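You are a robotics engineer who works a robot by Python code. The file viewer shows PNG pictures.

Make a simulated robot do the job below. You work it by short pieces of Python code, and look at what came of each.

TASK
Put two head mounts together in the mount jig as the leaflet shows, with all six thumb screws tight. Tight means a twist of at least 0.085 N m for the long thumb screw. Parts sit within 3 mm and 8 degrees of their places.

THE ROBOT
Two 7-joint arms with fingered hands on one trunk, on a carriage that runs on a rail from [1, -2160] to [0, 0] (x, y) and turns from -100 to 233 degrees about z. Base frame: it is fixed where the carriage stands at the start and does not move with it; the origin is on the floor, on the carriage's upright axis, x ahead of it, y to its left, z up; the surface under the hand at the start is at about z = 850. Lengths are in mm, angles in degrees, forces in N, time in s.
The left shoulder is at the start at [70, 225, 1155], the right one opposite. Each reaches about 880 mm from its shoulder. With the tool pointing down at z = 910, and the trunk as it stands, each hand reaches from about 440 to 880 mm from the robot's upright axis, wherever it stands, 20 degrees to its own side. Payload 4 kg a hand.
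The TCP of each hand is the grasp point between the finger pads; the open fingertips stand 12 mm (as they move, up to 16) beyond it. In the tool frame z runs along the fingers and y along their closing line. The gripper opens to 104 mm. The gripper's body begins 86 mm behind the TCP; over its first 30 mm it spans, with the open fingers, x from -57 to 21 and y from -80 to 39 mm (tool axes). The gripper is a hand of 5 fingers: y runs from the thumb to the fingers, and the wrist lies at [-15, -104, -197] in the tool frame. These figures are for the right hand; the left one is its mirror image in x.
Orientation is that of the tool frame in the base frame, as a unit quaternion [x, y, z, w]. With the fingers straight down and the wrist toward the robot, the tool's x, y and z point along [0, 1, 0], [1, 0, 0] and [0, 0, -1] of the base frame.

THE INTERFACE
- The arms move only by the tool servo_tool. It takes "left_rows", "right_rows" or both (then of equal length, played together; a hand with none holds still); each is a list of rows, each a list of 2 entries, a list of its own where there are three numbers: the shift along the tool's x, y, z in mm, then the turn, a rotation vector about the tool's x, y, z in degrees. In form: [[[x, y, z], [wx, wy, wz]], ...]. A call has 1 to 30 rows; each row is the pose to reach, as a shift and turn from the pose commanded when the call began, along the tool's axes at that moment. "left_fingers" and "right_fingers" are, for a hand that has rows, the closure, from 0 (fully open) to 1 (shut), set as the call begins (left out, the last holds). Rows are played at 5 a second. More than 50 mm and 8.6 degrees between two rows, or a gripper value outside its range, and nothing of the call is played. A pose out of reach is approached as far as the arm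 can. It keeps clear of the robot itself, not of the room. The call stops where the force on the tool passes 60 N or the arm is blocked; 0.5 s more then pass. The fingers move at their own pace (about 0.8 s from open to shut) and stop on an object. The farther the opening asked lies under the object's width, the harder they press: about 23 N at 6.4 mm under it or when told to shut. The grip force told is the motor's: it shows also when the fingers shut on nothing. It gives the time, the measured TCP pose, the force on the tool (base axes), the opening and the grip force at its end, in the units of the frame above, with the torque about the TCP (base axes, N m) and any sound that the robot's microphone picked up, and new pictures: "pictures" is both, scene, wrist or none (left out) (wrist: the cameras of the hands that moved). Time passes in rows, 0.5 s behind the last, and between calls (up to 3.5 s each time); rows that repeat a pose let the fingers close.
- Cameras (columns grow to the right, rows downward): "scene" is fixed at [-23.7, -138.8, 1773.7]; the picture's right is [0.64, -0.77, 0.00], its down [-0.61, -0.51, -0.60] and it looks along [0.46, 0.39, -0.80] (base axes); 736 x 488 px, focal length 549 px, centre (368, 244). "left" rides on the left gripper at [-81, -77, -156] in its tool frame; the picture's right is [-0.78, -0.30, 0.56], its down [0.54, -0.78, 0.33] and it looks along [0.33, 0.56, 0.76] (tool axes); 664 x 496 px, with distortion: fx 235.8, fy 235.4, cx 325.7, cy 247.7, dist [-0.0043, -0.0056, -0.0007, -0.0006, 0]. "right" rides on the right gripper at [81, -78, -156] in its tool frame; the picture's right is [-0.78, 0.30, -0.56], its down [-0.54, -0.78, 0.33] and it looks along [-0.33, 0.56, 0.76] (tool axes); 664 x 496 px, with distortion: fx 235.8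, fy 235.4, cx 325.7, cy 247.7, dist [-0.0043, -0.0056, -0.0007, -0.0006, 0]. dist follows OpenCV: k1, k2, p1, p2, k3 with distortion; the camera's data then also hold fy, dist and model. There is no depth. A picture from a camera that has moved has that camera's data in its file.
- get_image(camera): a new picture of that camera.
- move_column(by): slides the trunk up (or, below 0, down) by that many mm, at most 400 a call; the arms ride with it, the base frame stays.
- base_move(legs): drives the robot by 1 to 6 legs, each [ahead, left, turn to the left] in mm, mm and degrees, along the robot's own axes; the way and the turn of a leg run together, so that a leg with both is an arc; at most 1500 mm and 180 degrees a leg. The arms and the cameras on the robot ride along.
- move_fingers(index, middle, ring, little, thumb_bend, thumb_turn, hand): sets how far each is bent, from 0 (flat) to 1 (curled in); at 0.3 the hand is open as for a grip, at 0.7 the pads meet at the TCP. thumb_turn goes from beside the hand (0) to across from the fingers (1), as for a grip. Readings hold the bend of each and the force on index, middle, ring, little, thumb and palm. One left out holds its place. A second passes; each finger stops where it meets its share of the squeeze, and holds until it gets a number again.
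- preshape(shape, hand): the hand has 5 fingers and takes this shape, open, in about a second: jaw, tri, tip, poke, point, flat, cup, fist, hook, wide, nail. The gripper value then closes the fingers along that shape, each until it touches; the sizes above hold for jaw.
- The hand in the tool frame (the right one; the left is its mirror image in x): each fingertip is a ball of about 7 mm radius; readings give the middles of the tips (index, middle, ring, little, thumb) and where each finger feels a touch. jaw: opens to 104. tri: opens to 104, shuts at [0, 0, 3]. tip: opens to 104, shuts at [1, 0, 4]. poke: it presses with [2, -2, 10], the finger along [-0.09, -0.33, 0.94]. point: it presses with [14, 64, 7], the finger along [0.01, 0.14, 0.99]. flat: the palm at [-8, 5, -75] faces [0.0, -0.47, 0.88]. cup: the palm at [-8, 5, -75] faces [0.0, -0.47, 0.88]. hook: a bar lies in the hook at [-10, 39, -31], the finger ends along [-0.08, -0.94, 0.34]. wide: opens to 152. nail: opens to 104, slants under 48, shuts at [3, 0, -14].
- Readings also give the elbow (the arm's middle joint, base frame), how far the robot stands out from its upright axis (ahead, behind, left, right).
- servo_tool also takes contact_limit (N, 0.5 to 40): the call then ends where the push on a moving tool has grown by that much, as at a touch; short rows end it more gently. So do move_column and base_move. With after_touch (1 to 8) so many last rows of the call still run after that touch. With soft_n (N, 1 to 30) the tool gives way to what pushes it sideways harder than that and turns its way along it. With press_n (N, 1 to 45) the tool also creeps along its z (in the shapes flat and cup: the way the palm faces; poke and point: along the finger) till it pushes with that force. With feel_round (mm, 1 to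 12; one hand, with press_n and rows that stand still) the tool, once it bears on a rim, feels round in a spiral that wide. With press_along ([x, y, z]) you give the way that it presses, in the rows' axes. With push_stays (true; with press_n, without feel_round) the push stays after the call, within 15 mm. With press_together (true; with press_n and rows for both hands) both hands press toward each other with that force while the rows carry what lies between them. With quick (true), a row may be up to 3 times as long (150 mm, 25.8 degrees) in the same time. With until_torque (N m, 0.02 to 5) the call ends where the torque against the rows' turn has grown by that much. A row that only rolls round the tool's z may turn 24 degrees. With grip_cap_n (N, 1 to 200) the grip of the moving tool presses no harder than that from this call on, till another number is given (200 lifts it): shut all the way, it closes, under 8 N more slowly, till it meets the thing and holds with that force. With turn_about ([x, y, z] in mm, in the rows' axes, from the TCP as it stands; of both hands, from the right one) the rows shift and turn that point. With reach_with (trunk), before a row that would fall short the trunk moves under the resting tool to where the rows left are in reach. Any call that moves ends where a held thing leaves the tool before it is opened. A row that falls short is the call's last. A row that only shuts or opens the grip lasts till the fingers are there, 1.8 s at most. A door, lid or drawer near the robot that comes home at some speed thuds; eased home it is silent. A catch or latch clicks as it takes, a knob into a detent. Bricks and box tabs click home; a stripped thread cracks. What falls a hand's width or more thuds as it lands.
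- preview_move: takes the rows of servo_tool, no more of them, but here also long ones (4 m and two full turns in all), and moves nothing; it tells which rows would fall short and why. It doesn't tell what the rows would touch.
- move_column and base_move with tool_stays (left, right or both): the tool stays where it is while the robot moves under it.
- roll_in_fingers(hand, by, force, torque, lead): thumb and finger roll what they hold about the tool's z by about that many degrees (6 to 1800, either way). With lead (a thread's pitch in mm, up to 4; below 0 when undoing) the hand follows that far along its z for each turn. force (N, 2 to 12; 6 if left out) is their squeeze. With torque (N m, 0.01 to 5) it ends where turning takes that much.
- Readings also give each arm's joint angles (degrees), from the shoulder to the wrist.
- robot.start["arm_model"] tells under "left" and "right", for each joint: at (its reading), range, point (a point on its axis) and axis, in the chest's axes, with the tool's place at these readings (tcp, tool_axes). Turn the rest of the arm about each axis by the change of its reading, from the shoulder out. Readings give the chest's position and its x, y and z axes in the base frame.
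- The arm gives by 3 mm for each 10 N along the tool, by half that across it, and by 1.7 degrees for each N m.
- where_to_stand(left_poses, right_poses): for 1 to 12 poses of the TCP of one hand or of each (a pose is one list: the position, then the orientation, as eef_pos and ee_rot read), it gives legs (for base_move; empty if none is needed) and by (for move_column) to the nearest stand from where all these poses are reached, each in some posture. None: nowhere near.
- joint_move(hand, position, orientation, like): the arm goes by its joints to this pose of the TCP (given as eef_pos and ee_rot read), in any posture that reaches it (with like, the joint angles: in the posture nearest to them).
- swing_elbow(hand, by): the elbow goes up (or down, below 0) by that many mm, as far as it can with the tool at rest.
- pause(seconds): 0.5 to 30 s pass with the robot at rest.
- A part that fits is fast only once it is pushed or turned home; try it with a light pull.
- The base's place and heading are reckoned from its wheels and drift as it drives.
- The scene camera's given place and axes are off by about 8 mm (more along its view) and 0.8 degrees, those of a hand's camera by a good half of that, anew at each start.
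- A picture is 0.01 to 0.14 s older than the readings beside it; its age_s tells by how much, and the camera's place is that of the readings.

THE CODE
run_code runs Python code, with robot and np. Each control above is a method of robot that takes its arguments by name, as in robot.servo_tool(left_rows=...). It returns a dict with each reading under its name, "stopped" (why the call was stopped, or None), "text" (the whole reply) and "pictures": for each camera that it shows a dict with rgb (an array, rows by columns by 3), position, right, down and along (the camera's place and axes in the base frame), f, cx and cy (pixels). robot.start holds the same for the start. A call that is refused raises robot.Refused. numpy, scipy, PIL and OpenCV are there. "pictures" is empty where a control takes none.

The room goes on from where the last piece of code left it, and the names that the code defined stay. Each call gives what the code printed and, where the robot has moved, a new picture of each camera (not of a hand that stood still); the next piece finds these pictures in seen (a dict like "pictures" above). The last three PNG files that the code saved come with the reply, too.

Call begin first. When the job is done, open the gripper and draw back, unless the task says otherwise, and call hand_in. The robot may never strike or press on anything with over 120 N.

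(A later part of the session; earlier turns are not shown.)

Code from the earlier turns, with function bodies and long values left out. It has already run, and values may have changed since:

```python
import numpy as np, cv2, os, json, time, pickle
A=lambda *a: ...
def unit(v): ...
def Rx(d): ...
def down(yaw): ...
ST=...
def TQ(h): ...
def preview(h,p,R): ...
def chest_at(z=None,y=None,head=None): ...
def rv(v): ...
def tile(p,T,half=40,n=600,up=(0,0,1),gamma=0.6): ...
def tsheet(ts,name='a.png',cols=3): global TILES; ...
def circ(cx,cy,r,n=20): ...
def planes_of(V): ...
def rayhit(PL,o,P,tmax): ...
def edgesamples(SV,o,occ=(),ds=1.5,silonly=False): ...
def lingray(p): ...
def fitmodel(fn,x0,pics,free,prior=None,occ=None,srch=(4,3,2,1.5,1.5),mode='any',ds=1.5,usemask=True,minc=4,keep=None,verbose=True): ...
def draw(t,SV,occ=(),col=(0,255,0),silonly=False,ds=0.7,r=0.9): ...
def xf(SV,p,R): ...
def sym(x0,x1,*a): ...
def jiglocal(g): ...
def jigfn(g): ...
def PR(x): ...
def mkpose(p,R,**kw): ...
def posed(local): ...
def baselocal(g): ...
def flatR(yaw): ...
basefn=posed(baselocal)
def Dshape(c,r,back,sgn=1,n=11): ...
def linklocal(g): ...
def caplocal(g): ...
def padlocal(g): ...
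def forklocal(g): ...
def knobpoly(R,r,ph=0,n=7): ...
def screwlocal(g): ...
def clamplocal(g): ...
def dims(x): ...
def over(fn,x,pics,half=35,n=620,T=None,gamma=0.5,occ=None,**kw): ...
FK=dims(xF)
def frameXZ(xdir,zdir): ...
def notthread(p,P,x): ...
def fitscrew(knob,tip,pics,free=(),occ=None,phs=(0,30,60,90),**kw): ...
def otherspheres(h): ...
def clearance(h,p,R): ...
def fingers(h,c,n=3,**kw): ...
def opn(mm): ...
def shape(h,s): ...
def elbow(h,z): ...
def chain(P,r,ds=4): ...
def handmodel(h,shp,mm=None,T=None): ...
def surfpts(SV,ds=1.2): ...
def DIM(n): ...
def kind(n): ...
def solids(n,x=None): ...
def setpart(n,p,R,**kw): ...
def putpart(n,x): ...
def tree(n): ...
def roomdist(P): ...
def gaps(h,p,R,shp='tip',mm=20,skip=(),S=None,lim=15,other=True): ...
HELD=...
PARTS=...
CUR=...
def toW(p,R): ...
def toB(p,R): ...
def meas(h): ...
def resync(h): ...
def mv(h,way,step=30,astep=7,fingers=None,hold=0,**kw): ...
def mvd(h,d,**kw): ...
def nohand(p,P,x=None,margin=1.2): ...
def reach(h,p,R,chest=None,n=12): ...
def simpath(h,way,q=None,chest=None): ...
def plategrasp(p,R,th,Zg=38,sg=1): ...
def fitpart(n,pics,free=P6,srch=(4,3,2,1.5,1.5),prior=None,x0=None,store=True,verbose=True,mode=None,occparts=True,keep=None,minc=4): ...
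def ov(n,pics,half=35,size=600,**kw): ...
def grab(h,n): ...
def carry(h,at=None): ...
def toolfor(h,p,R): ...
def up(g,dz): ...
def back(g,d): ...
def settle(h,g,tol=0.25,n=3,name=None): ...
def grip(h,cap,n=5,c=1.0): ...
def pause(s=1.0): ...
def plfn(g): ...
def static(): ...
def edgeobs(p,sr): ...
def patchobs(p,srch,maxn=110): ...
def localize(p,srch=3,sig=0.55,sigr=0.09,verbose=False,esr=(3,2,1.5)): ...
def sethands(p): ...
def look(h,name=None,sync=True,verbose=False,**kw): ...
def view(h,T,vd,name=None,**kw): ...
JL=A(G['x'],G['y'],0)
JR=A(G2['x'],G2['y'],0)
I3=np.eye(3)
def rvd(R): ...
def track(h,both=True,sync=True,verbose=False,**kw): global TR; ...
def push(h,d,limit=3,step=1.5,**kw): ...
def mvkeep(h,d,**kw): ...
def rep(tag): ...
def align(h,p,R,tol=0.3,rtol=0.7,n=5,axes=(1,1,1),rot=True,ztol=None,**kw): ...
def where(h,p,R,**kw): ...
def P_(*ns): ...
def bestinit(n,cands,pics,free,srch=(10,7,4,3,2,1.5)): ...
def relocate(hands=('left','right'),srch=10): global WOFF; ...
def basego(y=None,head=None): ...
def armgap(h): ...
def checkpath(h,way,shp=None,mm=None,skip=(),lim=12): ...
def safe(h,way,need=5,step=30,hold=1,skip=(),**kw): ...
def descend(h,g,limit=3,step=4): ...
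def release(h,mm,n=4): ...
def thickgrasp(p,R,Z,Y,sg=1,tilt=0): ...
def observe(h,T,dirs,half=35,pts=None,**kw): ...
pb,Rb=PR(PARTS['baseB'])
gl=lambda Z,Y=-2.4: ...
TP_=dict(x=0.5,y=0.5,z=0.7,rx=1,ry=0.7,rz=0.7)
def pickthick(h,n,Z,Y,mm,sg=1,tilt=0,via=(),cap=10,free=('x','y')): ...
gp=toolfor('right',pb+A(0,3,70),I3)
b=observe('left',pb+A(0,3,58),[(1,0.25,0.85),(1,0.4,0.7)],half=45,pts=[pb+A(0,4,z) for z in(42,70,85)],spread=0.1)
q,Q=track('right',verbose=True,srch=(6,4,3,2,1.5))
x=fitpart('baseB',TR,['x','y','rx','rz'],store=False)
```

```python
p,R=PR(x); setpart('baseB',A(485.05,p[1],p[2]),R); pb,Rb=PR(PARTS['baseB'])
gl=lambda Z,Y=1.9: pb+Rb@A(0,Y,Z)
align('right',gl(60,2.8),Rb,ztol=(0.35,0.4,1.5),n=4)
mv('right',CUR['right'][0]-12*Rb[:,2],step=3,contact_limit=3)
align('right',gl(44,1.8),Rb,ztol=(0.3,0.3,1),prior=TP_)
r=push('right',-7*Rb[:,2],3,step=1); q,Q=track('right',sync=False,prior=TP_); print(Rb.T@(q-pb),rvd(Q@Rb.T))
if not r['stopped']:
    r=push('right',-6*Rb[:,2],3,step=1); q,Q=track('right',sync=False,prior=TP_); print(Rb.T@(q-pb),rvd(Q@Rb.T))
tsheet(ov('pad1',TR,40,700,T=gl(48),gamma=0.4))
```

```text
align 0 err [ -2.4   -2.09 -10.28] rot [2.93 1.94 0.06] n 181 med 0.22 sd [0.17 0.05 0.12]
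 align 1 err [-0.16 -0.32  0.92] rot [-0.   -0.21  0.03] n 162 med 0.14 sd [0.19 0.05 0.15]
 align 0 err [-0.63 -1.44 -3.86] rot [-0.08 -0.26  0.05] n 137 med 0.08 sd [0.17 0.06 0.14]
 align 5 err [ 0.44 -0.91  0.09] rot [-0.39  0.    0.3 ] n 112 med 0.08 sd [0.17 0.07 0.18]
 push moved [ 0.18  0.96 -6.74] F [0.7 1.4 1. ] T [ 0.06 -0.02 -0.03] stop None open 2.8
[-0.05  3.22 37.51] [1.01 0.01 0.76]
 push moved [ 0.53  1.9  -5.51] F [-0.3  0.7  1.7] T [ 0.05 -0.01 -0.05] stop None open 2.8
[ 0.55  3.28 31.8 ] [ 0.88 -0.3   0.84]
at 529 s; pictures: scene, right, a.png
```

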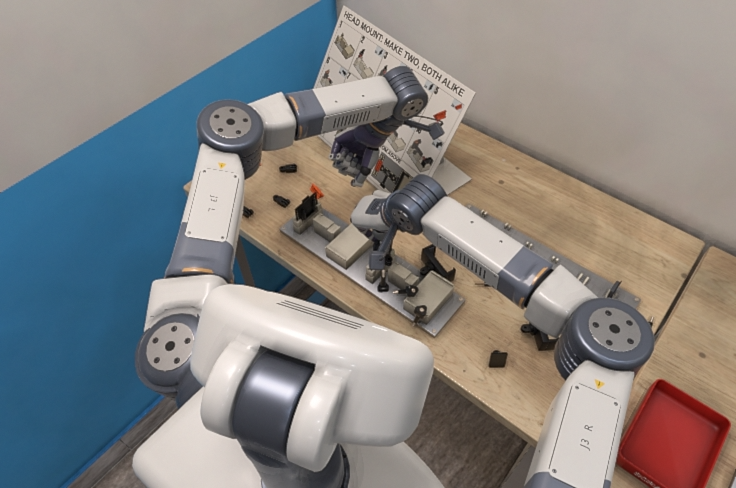

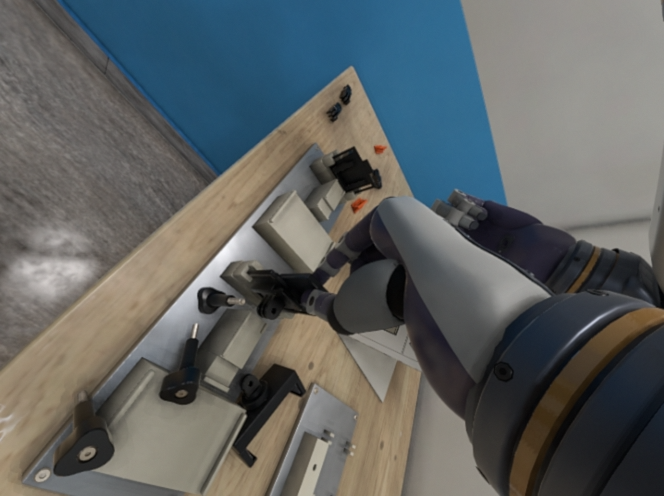

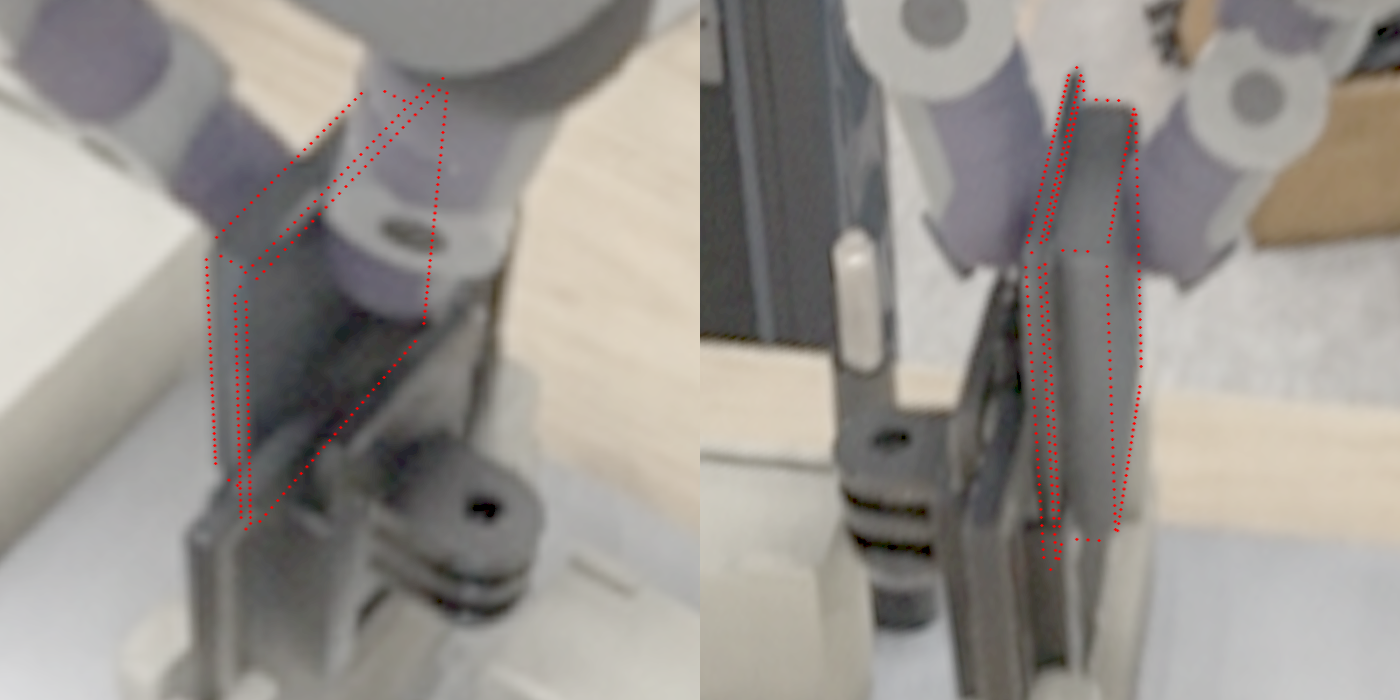

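```python
mvd('right',(0,0.6,0),hold=1); r=push('right',-3*Rb[:,2],2.5,step=1); q,Q=track('right',sync=False,prior=TP_); print(Rb.T@(q-pb))
release('right',18); mvd('right',(0,0,30),step=6,hold=1)
a=look('right'); b=look('left',sync=False)
setpart('pad1',gl(6,2.8),Rb); x=fitpart('pad1',[a,b],['y','z'],srch=(5,3,2,1.5),minc=3); print(Rb.T@(PR(x)[0]-pb))
tsheet([tile(p,gl(35),40,700,gamma=0.4) for p in(a,b)]+ov('pad1',[b],40,700,T=gl(35),gamma=0.4),cols=3) if False else tsheet([tile(p,gl(35),40,620,gamma=0.4) for p in(a,b)]+ov('pad1',[b],40,620,T=gl(35),gamma=0.4))
```

```text
push moved [-0.8   1.21 -2.4 ] F [0.5 1.5 0.9] T [ 0.02 -0.01 -0.02] stop None open 2.8
[ 0.45  3.38 28.56]
pad1 p [485.02 259.25 893.15] d [0.   1.66 0.7 ] rot [0. 0. 0.] sd [0.06 0.19] n 129 med 0.24
[0.01 4.48 6.65]
at 533 s; pictures: scene, right, a.png
```

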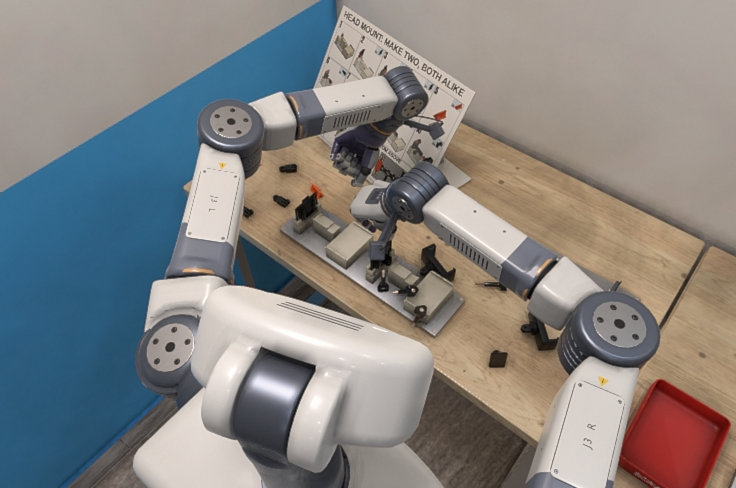

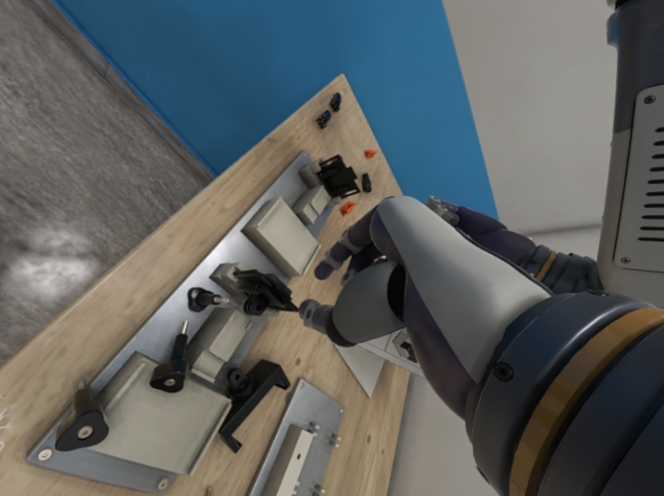

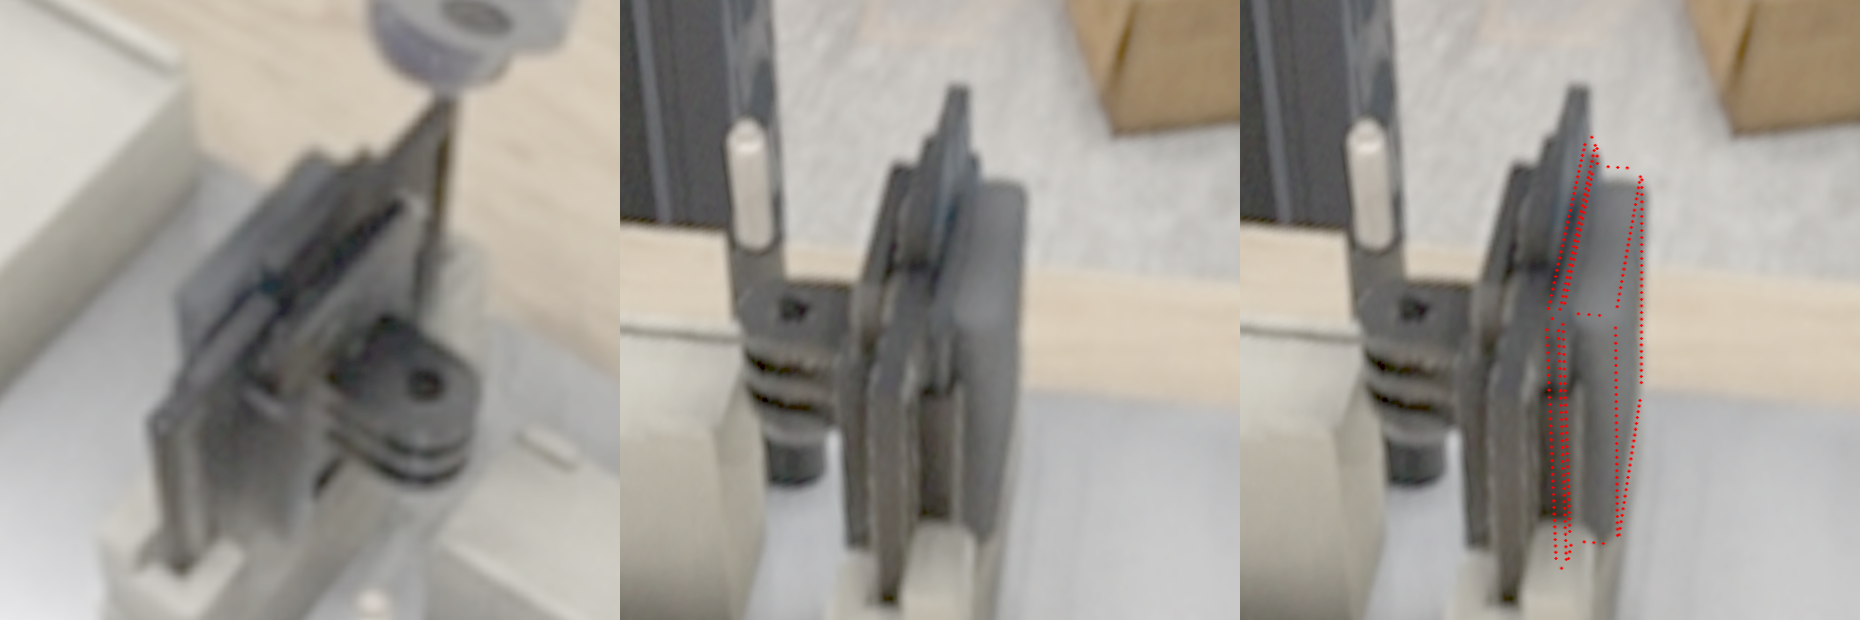

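```python
putpart('pad1',x)
safe('right',[up(CUR['right'],50),(A(520,-80,1060),down(60))]); shape('right','fist'); resync('right')
a=view('left',gl(30),(0.1,1,0.6),half=38,N=2500,dr=(90,220),top=50,spread=0.1)
b=view('left',gl(40),(0,0.05,1),half=38,N=2500,dr=(90,220),top=50,spread=0.06)
tsheet([tile(p,gl(32),38,800,gamma=0.4) for p in(a,b) if p is not None])
```

```text
path {} ik 0.000 qmargin 14 forearm 193 [ 95.  45. -80. 107.  95. -65.   4.]
view left res 2.35 err 0.7 nloc (5, 217) [0.13 0.21 0.18] q [  96.   80. -112.  104.  145.  -91.   98.]
view left res 2.30 err 0.9 nloc (100, 384) [0.07 0.07 0.12] q [ 105.   66. -109.  126.  114.  -84.  157.]
at 543 s; pictures: scene, right, left, a.png
```

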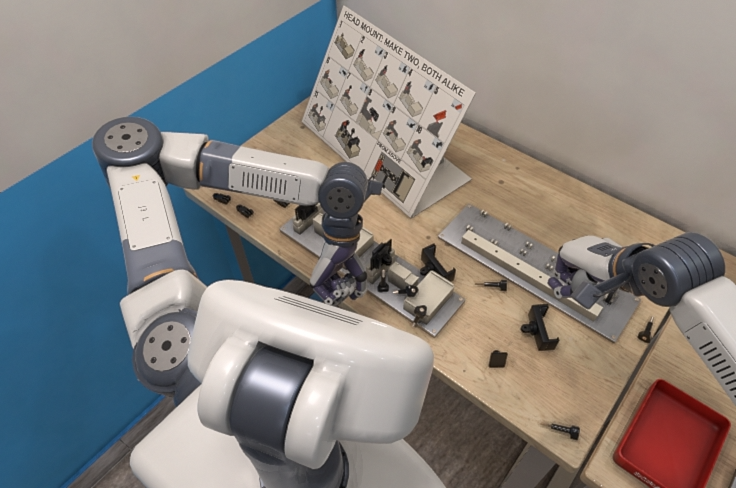

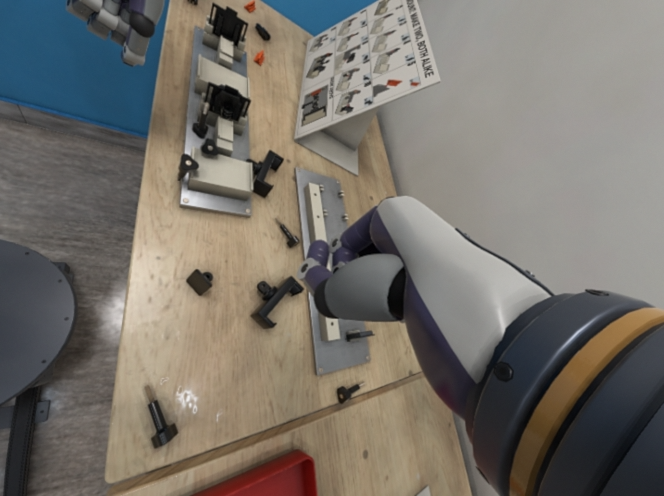

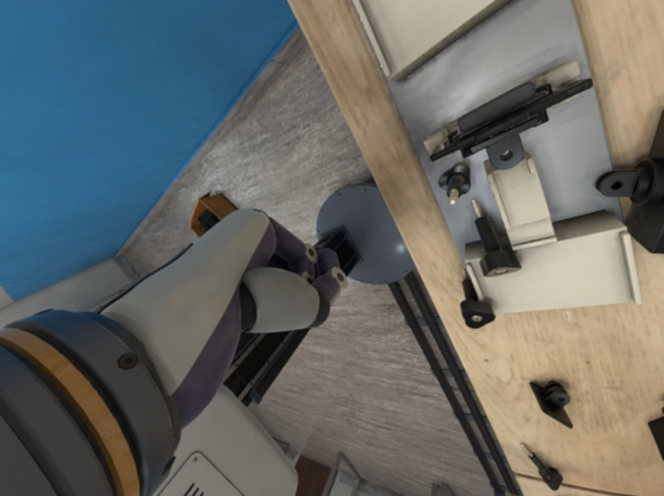

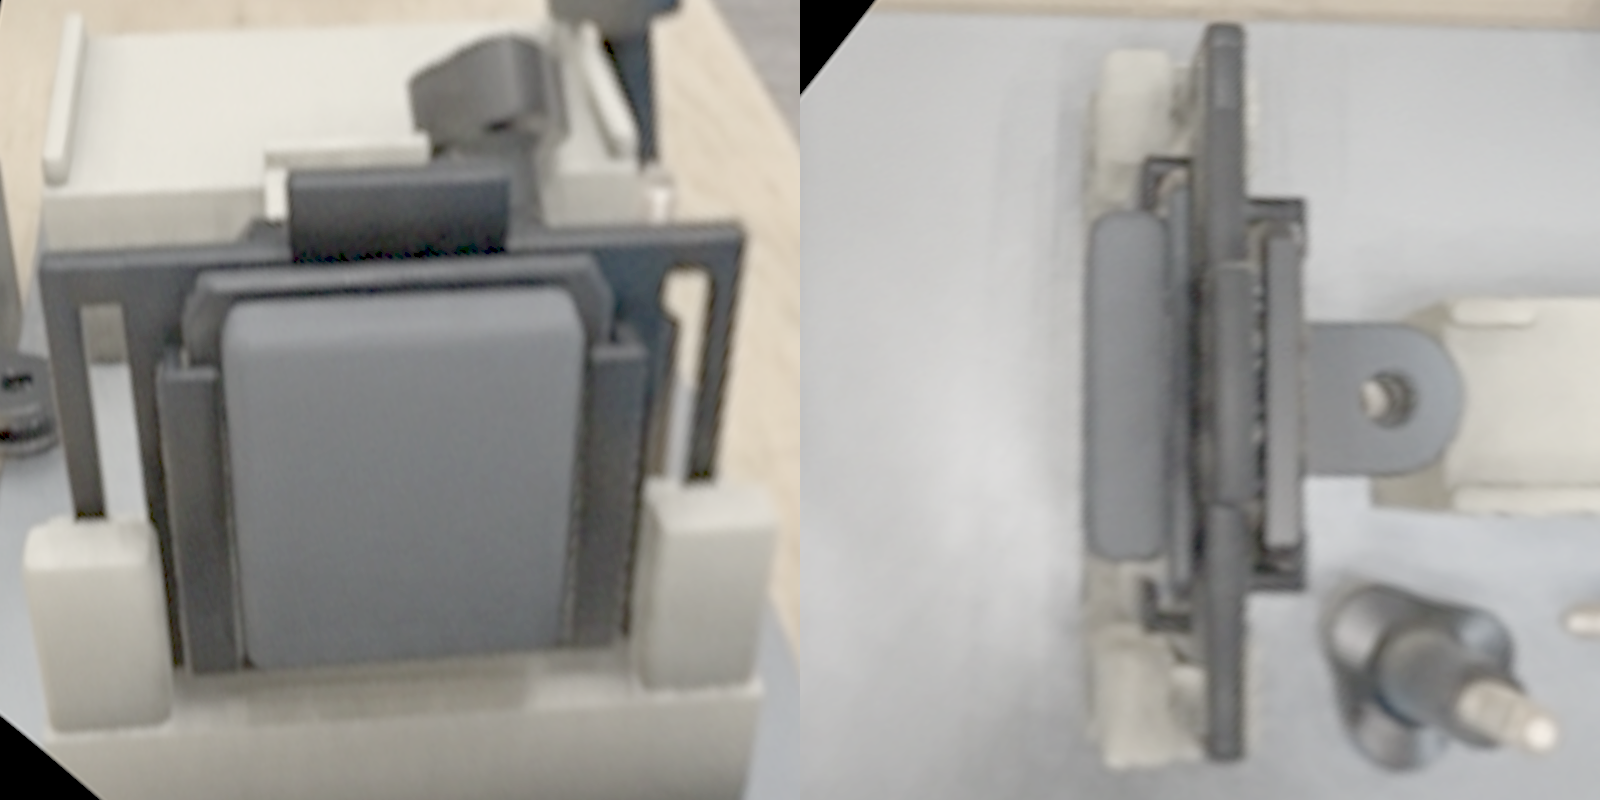

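```python
x=fitpart('baseB',[a,b],['x','y','z','rx','rz']); fitpart('pad1',[a,b],['x','y','z','rx'],occparts=False,store=False); fitpart('fork1',[b],['x','y'],store=False)
safe('left',[up(CUR['left'],70),(A(450,300,1080),down(20))]); print(ST['left_joint angles'])
basego(head=-20); shape('left','tip'); resync('left')
g=thickgrasp(*PR(PARTS['fork2']),33.6,-1.66,-1,20); checkpath('left',[(A(480,60,1030),down(10)),back(g,70),back(g,20)]); print(preview('left',*toB(*back(g,20)))[:250])
```

```text
baseB p [485.16 258.86 886.08] d [ 0.11  3.9  -0.29] rot [ 3.1   0.   -0.25] sd [0.02 0.1  0.05 0.15 0.08] n 383 med 0.32
pad1 p [485.29 259.03 892.69] d [ 0.27 -0.22 -0.46] rot [0.53 0.   0.  ] sd [0.06 0.05 0.07 0.12] n 182 med 0.23
fork1 p [485.32 253.05 896.55] d [0.05 0.82 0.  ] rot [0. 0. 0.] sd [0.07 0.09] n 41 med 0.58
 path {} ik 0.000 qmargin 11 forearm 189 [ 120.   72. -100.  133.   73.  -91.   78.]
[122.6, 72.2, -101.5, 132.3, 74.1, -90.4, 77.5]
base [2.2, -1.1, -19.7] None
left nloc (110, 473) off [ 0.42 -0.91 -0.3 ] [-0.03 -0.04 -0.01]
right nloc (110, 0) off [ 0.38 -1.51  0.58] [ 0.03  0.15 -0.04]
WOFF [ 0.42 -1.08  0.  ] yaw -0.01 [2.2, -1.1, -19.7]
 path {} ik 0.000 qmargin 6 forearm 185 [  99.   25. -109.  104.   90. -102.  128.]
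every row is in reach
left fingertips at the last pose, as now bent (base frame): [[511.0, 2.0, 889.0], [484.0, -32.0, 952.0], [475.0, -23.0, 966.0], [471.0, -15.0, 976.0], [428.0, -68.0, 919.0]]
at 551 s; pictures: scene, right, left
```

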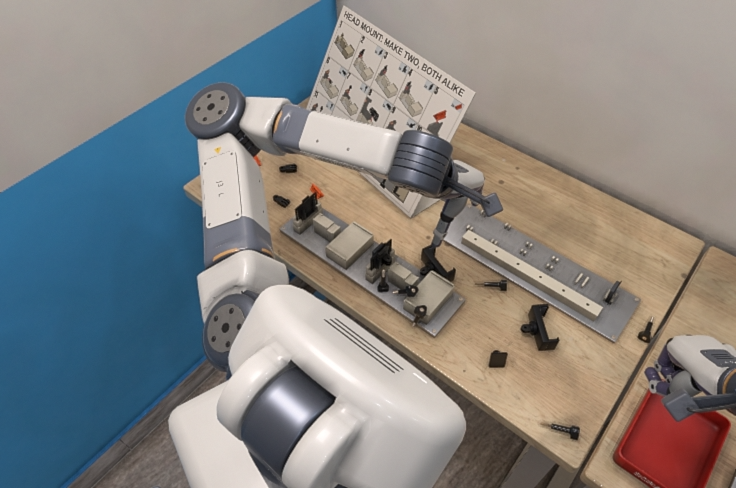

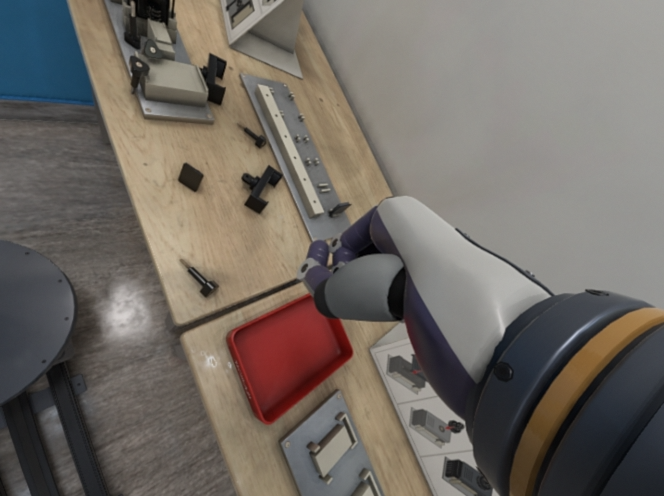

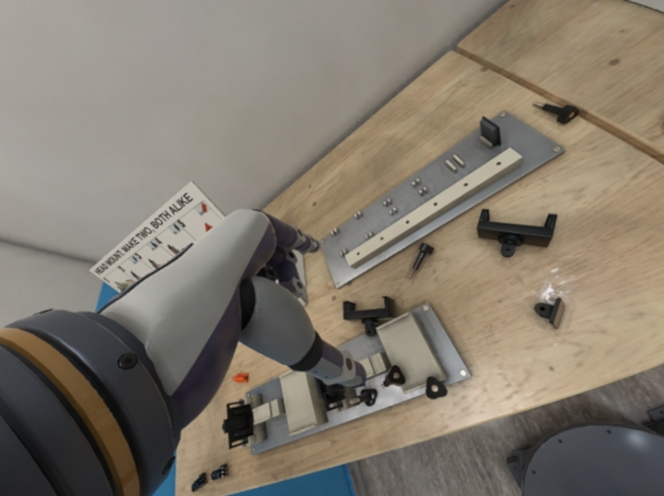

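```python
setpart('baseB',JR+A(0.15,0,886.2),Rx(1.2))
b=pickthick('left','fork2',33.8,-1.66,14,sg=-1,tilt=20,via=[(A(480,60,1030),down(10))])
tsheet(ov('fork2',[b],40)); print(ST['left_joint angles'])
```

```text
path {} ik 0.000 qmargin 6 forearm 187 [  99.   25. -109.  104.   90. -102.  128.]
fork2 p [455.71 -36.02 851.25] d [-0.21  0.2   0.  ] rot [0. 0. 0.] sd [0.08 0.13] n 123 med 0.18
 at grasp: act-goal [-0.52  0.06 -1.05] F [-0.4 -0.5  1. ] None
grip left open 1.5 force 10.1 [8.9, 0.0, 0.0, 0.0, 9.5, 0.0] tips [-5.6, 5.1, 4.7] [-0.1, -8.7, 2.0] F [ 0.  -0.1  1.4]
lifted: open 1.7 [9.4, 0.0, 0.0, 0.1, 9.4, 0.0]
[104.1, 23.0, -115.0, 103.4, 93.8, -96.8, 127.3]
at 564 s; pictures: scene, left, a.png
```

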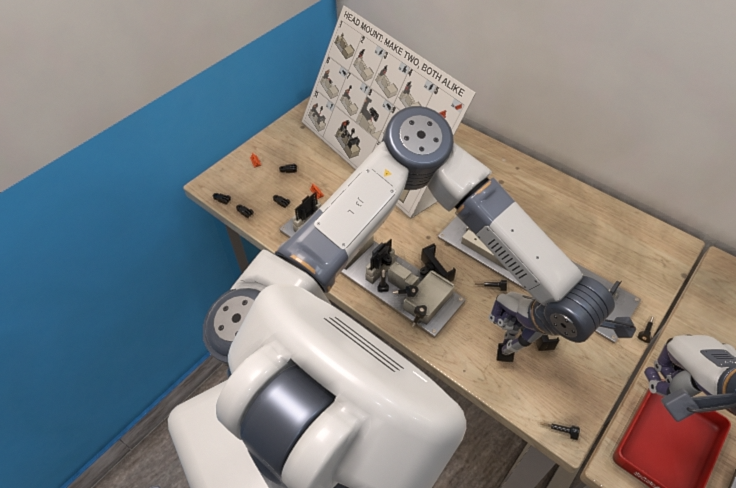

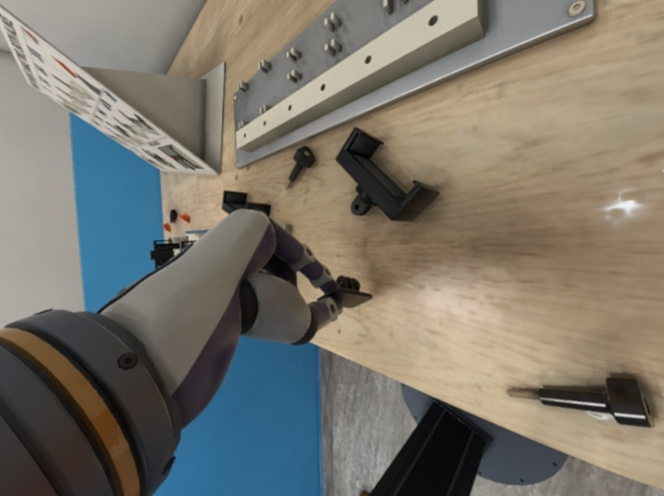

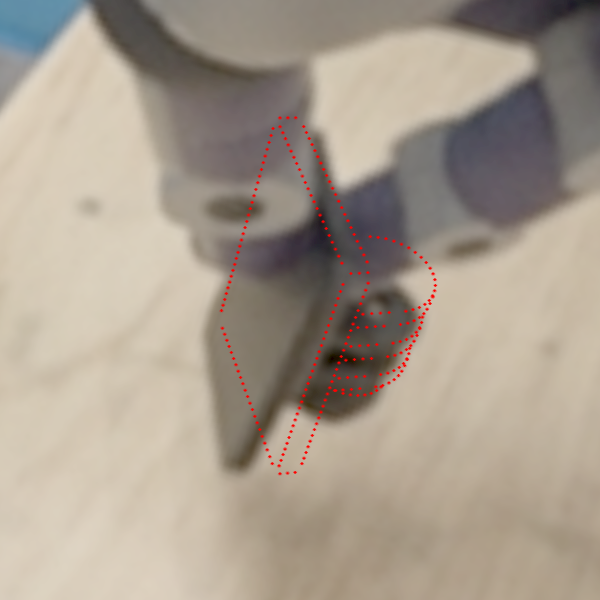

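```python
def pinchinit(h,Ylocal):
    n,q,Q=HELD[h]; T=A(ST[h+'_fingertips']); d=unit(T[0]-T[4]); y=Q[:,1]*np.sign(Q[:,1]@d); ax=np.cross(y,d); Rr=rv(unit(ax)*np.arcsin(np.linalg.norm(ax)))
    c0=A(0,-0.3,3.6); c1=(T[0]+T[4])/2+0.6*d; HELD[h]=(n,c1+Rr@(q-c0),Rr@Q); carry(h)
H0=HELD['left']; pinchinit('left',0); x=fitpart('fork2',[b],srch=(6,4,3,2,1.5),prior=dict(x=2,y=2,z=2,rx=8,ry=8,rz=8)); grab('left','fork2'); t1=ov('fork2',[b],35)
pause(2); b2=look('left'); carry('left'); fitpart('fork2',[b2],prior=dict(x=1,y=1,z=1,rx=3,ry=3,rz=3),store=False); print(ST['left_fingertips'],rvd(HELD['left'][2]@H0[2].T))
tsheet(t1+ov('fork2',[b2],35))
gj=toolfor('left',JL+A(0,-1.7,918),I3); print(gj[1],reach('left',*gj,chest_at(None,0,0)),gaps('left',*gj,S=handmodel('left','tip',T=ST['left_fingertips']),other=False))
```

```text
fork2 p [462.   -43.42 875.93] d [ 3.38  3.38 -1.2 ] rot [ 5.29 -6.58  5.59] sd [0.32 0.64 0.86 1.02 0.47 0.45] n 105 med 0.05
fork2 p [462.44 -42.9  875.28] d [ 0.19  0.12 -0.61] rot [0.39 0.05 1.03] sd [0.23 0.46 0.61 1.02 0.47 0.4 ] n 102 med 0.07
[[-3.2, 5.5, 3.9], [9.2, -2.6, -57.8], [25.7, -4.0, -66.0], [36.9, -5.1, -71.0], [-2.3, -7.6, 1.9]] [ 4.94 -1.13 13.04]
[[ 0.91  0.18  0.37]
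 [ 0.23 -0.97 -0.08]
 [ 0.34  0.16 -0.93]] (52, array([ 62.,  90., -68.,  92., -43.,  60.,  82.]), array([  89.,  565., 1163.])) {'baseA': (0.6, [-2, -7, 1])}
at 566 s; pictures: scene, a.png
```

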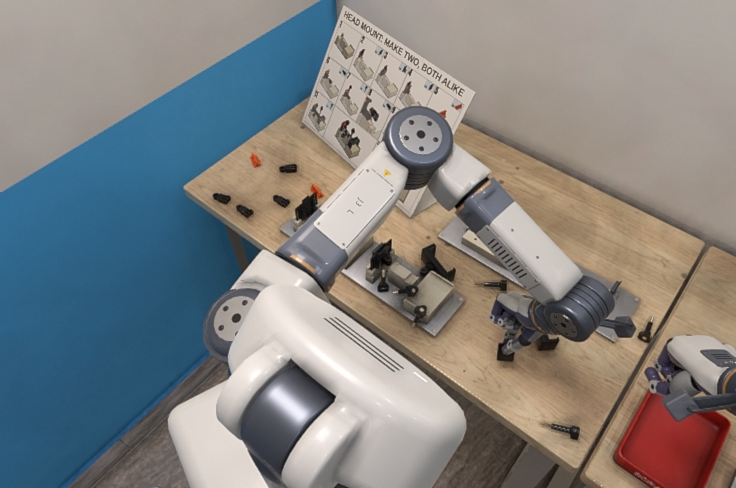

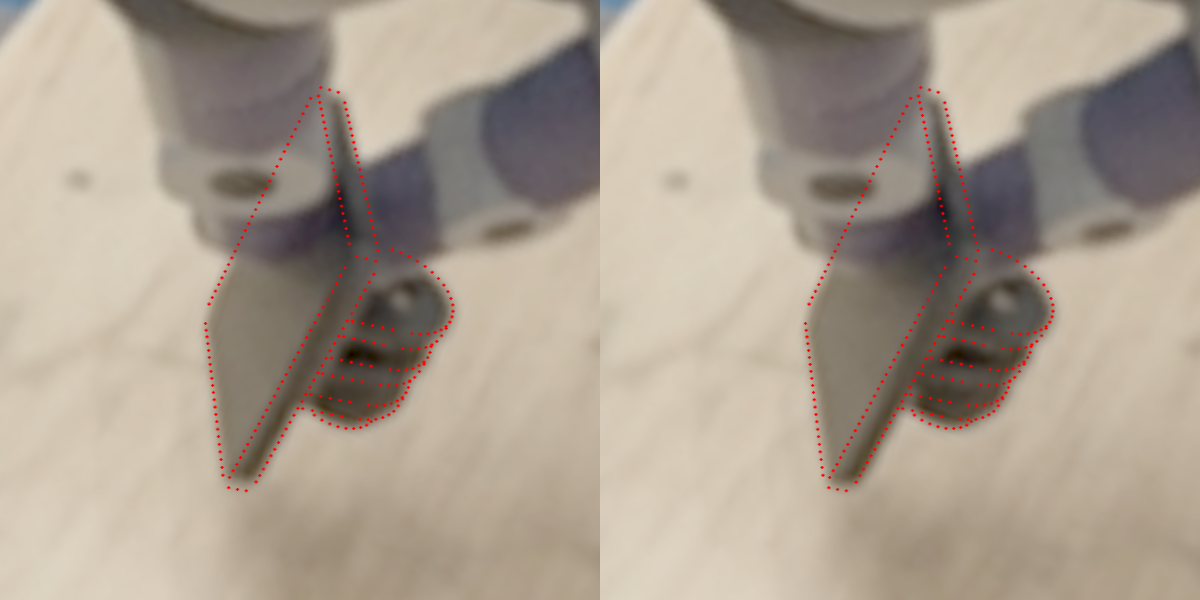

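```python
safe('left',[up(CUR['left'],90),(A(500,80,1050),down(-10)),(A(530,160,1060),down(-55))]); carry('left')
basego(head=12); carry('left'); print(ST['left_joint angles'],ST['left_elbow'],CUR['left'][0],CUR['right'][0])
pb,Rb=PR(PARTS['baseA']); gf=toolfor('left',pb+A(0,-2,70),I3)
safe('left',[up(gf,30),gf]); carry('left'); print(ST['left_joint angles'],ST['left_elbow'])
safe('right',[(A(560,150,1050),down(70))])
b=observe('right',pb+A(0,-5,58),[(1,-0.5,0.8),(0.6,-1,0.7),(-0.8,-0.6,0.5)],half=45,pts=[pb+A(0,-5,z) for z in(45,70,80)])
q,Q=track('left',verbose=True,srch=(6,4,3,2,1.5)); print(q-pb,rvd(Q)); x=fitpart('baseA',TR,['x','rx','rz'],store=False)
tsheet([draw(t,basefn(x),col=(0,255,0),ds=1.5) for t in ov('fork2',TR,50,750,T=pb+A(0,0,62),gamma=0.4)])
```

```text
path {} ik 0.000 qmargin 7 forearm 209 [ 125.   87. -108.  121.  100.  -66.   -0.]
base [0.8, -0.4, 12.4] None
left nloc (110, 433) off [ 1.27 -1.08 -0.35] [-0.04 -0.07 -0.15]
right nloc (110, 463) off [ 0.84 -3.04  0.03] [-0.17  0.04 -0.35]
WOFF [ 0.23 -0.4  -0.  ] yaw -0.21 [0.8, -0.4, 12.4]
[124.3, 87.0, -106.9, 121.4, 100.3, -67.2, 0.1] [-16.4, 569.9, 1178.8] [ 366.41  413.59 1061.98] [ 526.25   28.36 1060.65]
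 path {} ik 0.001 qmargin 23 forearm 159 [ 103.   70. -108.   85.  141.  -61.  -96.]
[100.5, 70.1, -104.4, 85.6, 139.3, -61.1, -95.7] [82.0, 570.4, 1185.3]
 path {} ik 0.000 qmargin 39 forearm 158 [ 97.  24. -86.  89.  91. -61.   9.]
no view None
no view None
view right res 1.99 err 2.3 nloc (29, 349) [0.06 0.07 0.09] q [ 79. -14. -92.  56.  23. -39.  61.]
  dir [-0.46 -0.61  0.64] gaps {}
fork2 p [484.3  454.32 956.26] d [0.43 0.07 1.42] rot [-2.71 -0.85  6.67] sd [0.09 0.07 0.08 0.29 0.26 0.32] n 189 med 0.13
[-0.35 -0.88 70.04] [-2.36 -0.82  6.87]
baseA p [484.42 455.21 886.22] d [-0.24  0.    0.  ] rot [-0.28  0.    0.16] sd [0.03 0.05 0.07] n 388 med 0.35
at 580 s; pictures: scene, right, left, a.png
```

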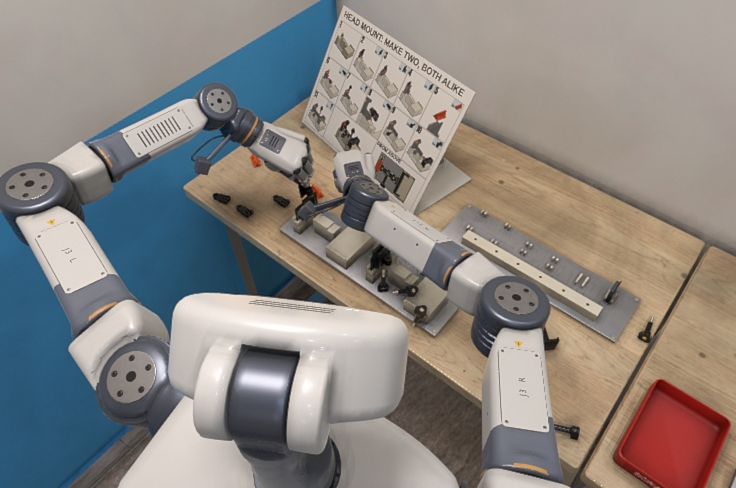

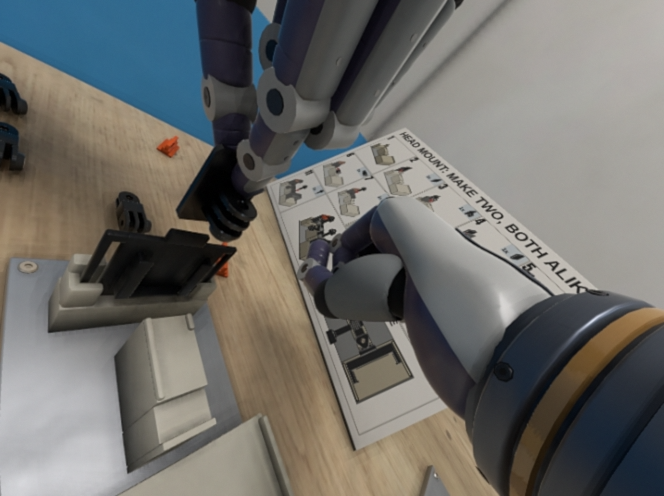

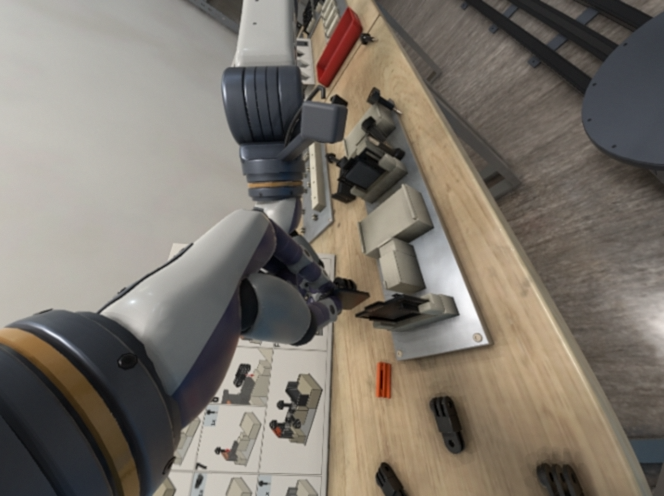

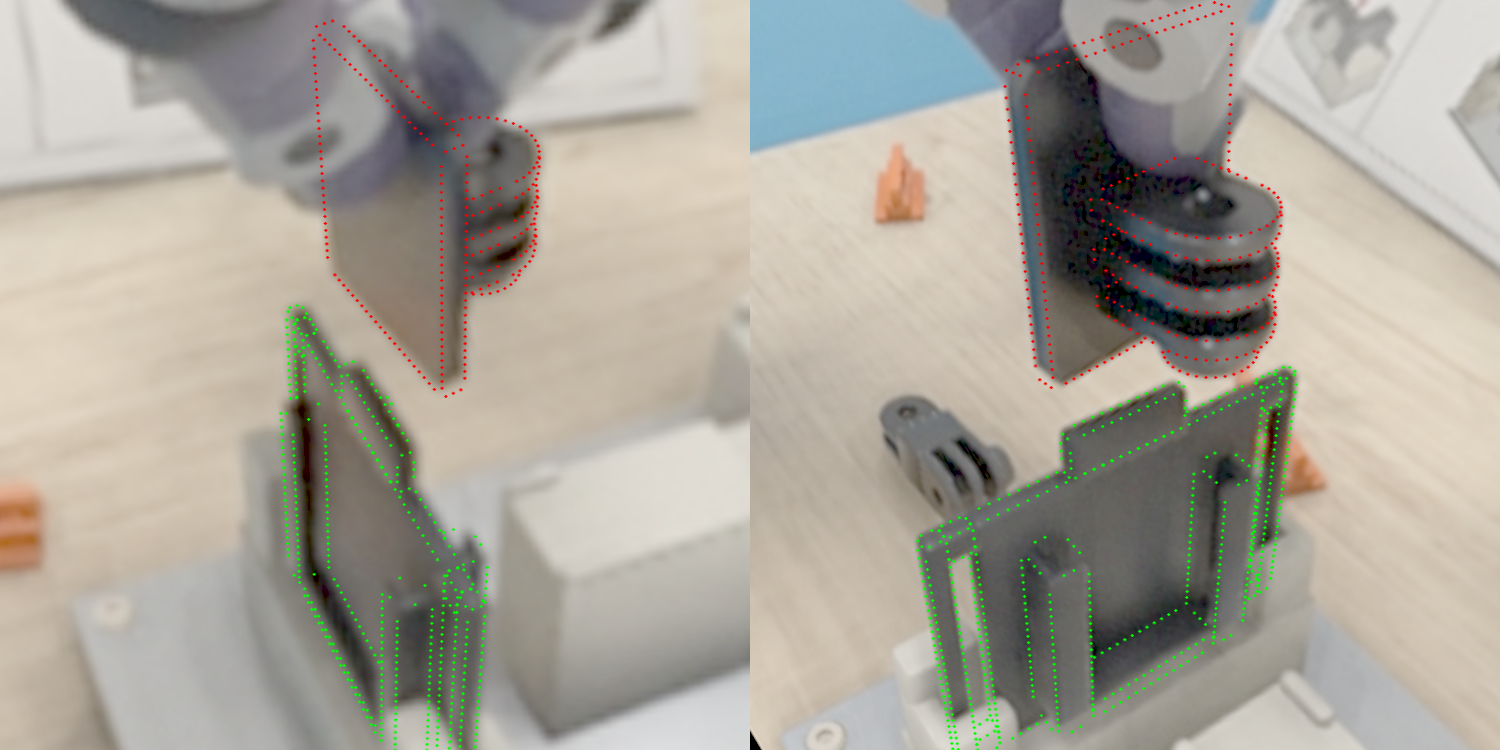

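```python
setpart('baseA',A(484.55,455.25,886.2),I3); pb,Rb=PR(PARTS['baseA']); gl=lambda Z,Y=-2.4: pb+Rb@A(0,Y,Z)
def rep(h):
    q,Q=track(h,sync=False,prior=TP_); print('  rel',Rb.T@(q-pb),rvd(Q@Rb.T),'n',PARTS[HELD[h][0]]['_q'][0]); return Rb.T@(q-pb)
align('left',gl(60,-3),Rb,ztol=(0.4,0.4,1.5))
mv('left',CUR['left'][0]+A(0,0,-12),step=3,contact_limit=3)
align('left',gl(44.5,-2.3),Rb,ztol=(0.35,0.35,1),prior=TP_,n=3)
r=push('left',(0,0,-7),3,step=1); u=rep('left')
if not r['stopped']:
    r=push('left',(0,0,-6.5),2.5,step=1); u=rep('left')
tsheet(ov('fork2',TR,40,600,T=gl(48),gamma=0.4))
```

```text
align 0 err [  0.28  -2.05 -10.08] rot [ 2.34  0.82 -6.93] n 189 med 0.13 sd [0.09 0.07 0.08]
 align 3 err [-0.07  0.37  0.09] rot [-0.09  0.34 -0.49] n 142 med 0.10 sd [0.08 0.08 0.13]
 align 0 err [ 0.21  0.71 -3.98] rot [-0.18  0.39 -0.56] n 102 med 0.07 sd [0.1  0.12 0.16]
 align 3 err [-0.06  0.6   0.56] rot [-0.23  0.32 -0.4 ] n 88 med 0.08 sd [0.12 0.14 0.16]
 push moved [ 1.72 -1.98 -6.73] F [-0.4  0.   0.7] T [0.02 0.01 0.04] stop None open 1.2
  rel [-0.1  -2.6  37.96] [ 0.46 -0.41  0.73] n 76
 push moved [ 1.84 -1.49 -5.9 ] F [-0.5 -0.3 -0.4] T [ 0.01  0.   -0.03] stop None open 1.2
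  rel [-0.25 -2.67 31.74] [ 0.46 -0.41  0.53] n 66
at 589 s; pictures: scene, left, a.png
```

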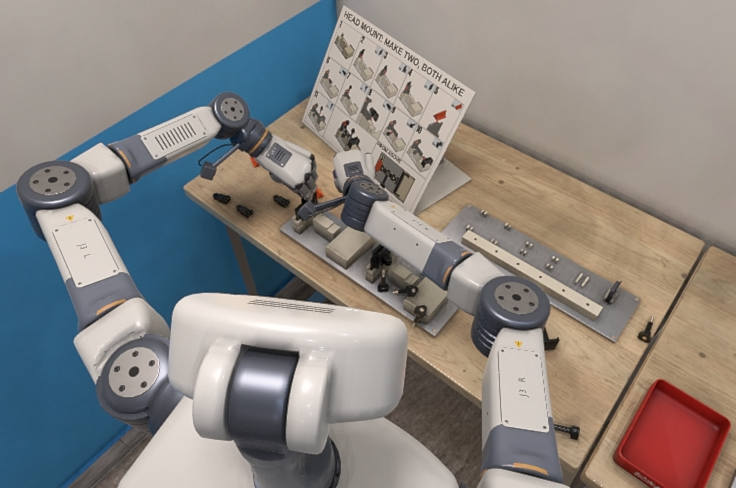

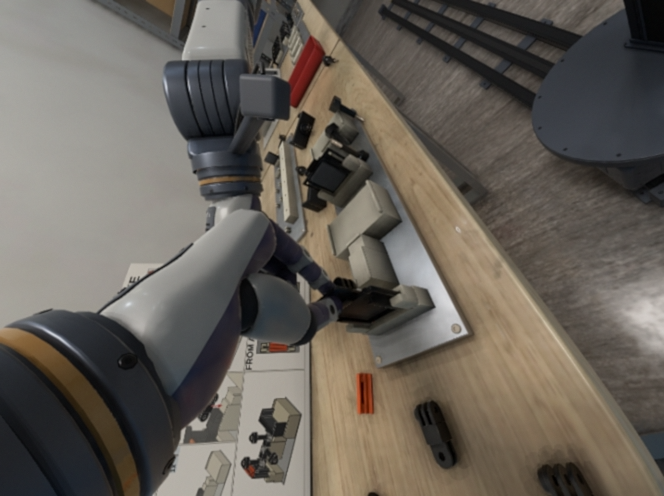

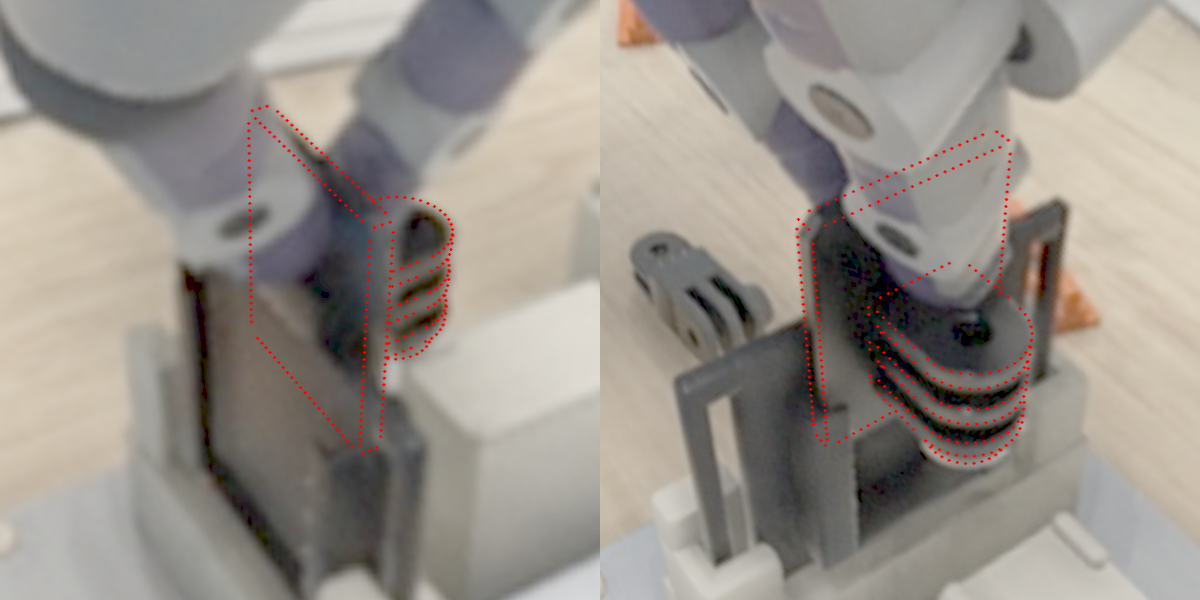

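```python
release('left',14); mvd('left',(-5,5,35),step=6,hold=1)
a=look('left'); b=look('right')
setpart('fork2',pb+A(0,-2.5,10.5),Rx(2)); x=fitpart('fork2',[a,b],['x','y','z','rx'],srch=(5,3,2,1.5),minc=3)
p,R=PR(PARTS['fork2']); print('hole',p+R@A(0,-FK['c'],FK['zc'])-JL); t1=ov('fork2',[a,b],35,600,gamma=0.4)
x=fitpart('baseA',[a,b],['rx'])
safe('left',[CUR['left'][0]+A(-10,60,60),(A(470,540,1070),down(-45))]); shape('left','fist'); resync('left')
safe('right',[CUR['right'][0]+A(0,-100,70),(A(580,60,1050),down(80))]); shape('right','tip')
b=pickthick('right','pad2',37,3.8,20,tilt=-15)
tsheet(t1+ov('pad2',[b],40)); print(ST['right_joint angles'])
```

```text
fork2 p [484.38 452.67 896.41] d [-0.17 -0.08 -0.29] rot [1.82 0.   0.  ] sd [0.1  0.15 0.13 0.38] n 96 med 0.11
hole [ -0.29 -18.25 910.68]
baseA p [484.55 455.25 886.2 ] d [0. 0. 0.] rot [2.09 0.   0.  ] sd [0.04] n 375 med 0.24
 path {} ik 0.000 qmargin 21 forearm 91 [ 118.   66. -113.   72.  129.  -75.  -55.]
 path {} ik 0.000 qmargin 12 forearm 79 [ 98.  36. -87.  90. 106. -62. -16.]
 path {} ik 0.000 qmargin 53 forearm 59 [ 82.  48. -84.  71. 109. -59. -68.]
pad2 p [ 717.82 -134.69  858.23] d [0.41 0.11 0.  ] rot [0. 0. 0.] sd [0.15 0.08] n 97 med 0.15
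 at grasp: act-goal [0.84 0.56 1.6 ] F [ 0.2 -0.1 -0.1] None
grip right open 3.4 force 10.6 [9.3, 0.0, 0.0, 0.1, 9.4, 0.1] tips [1.6, 7.9, 3.9] [0.1, -10.6, 2.7] F [ 0.3 -0.1 -0.4]
lifted: open 3.4 [9.2, 0.0, 0.0, 0.1, 9.2, 0.0]
[83.4, 48.7, -84.9, 71.9, 110.0, -58.9, -67.9]
at 612 s; pictures: scene, right, left, a.png
```

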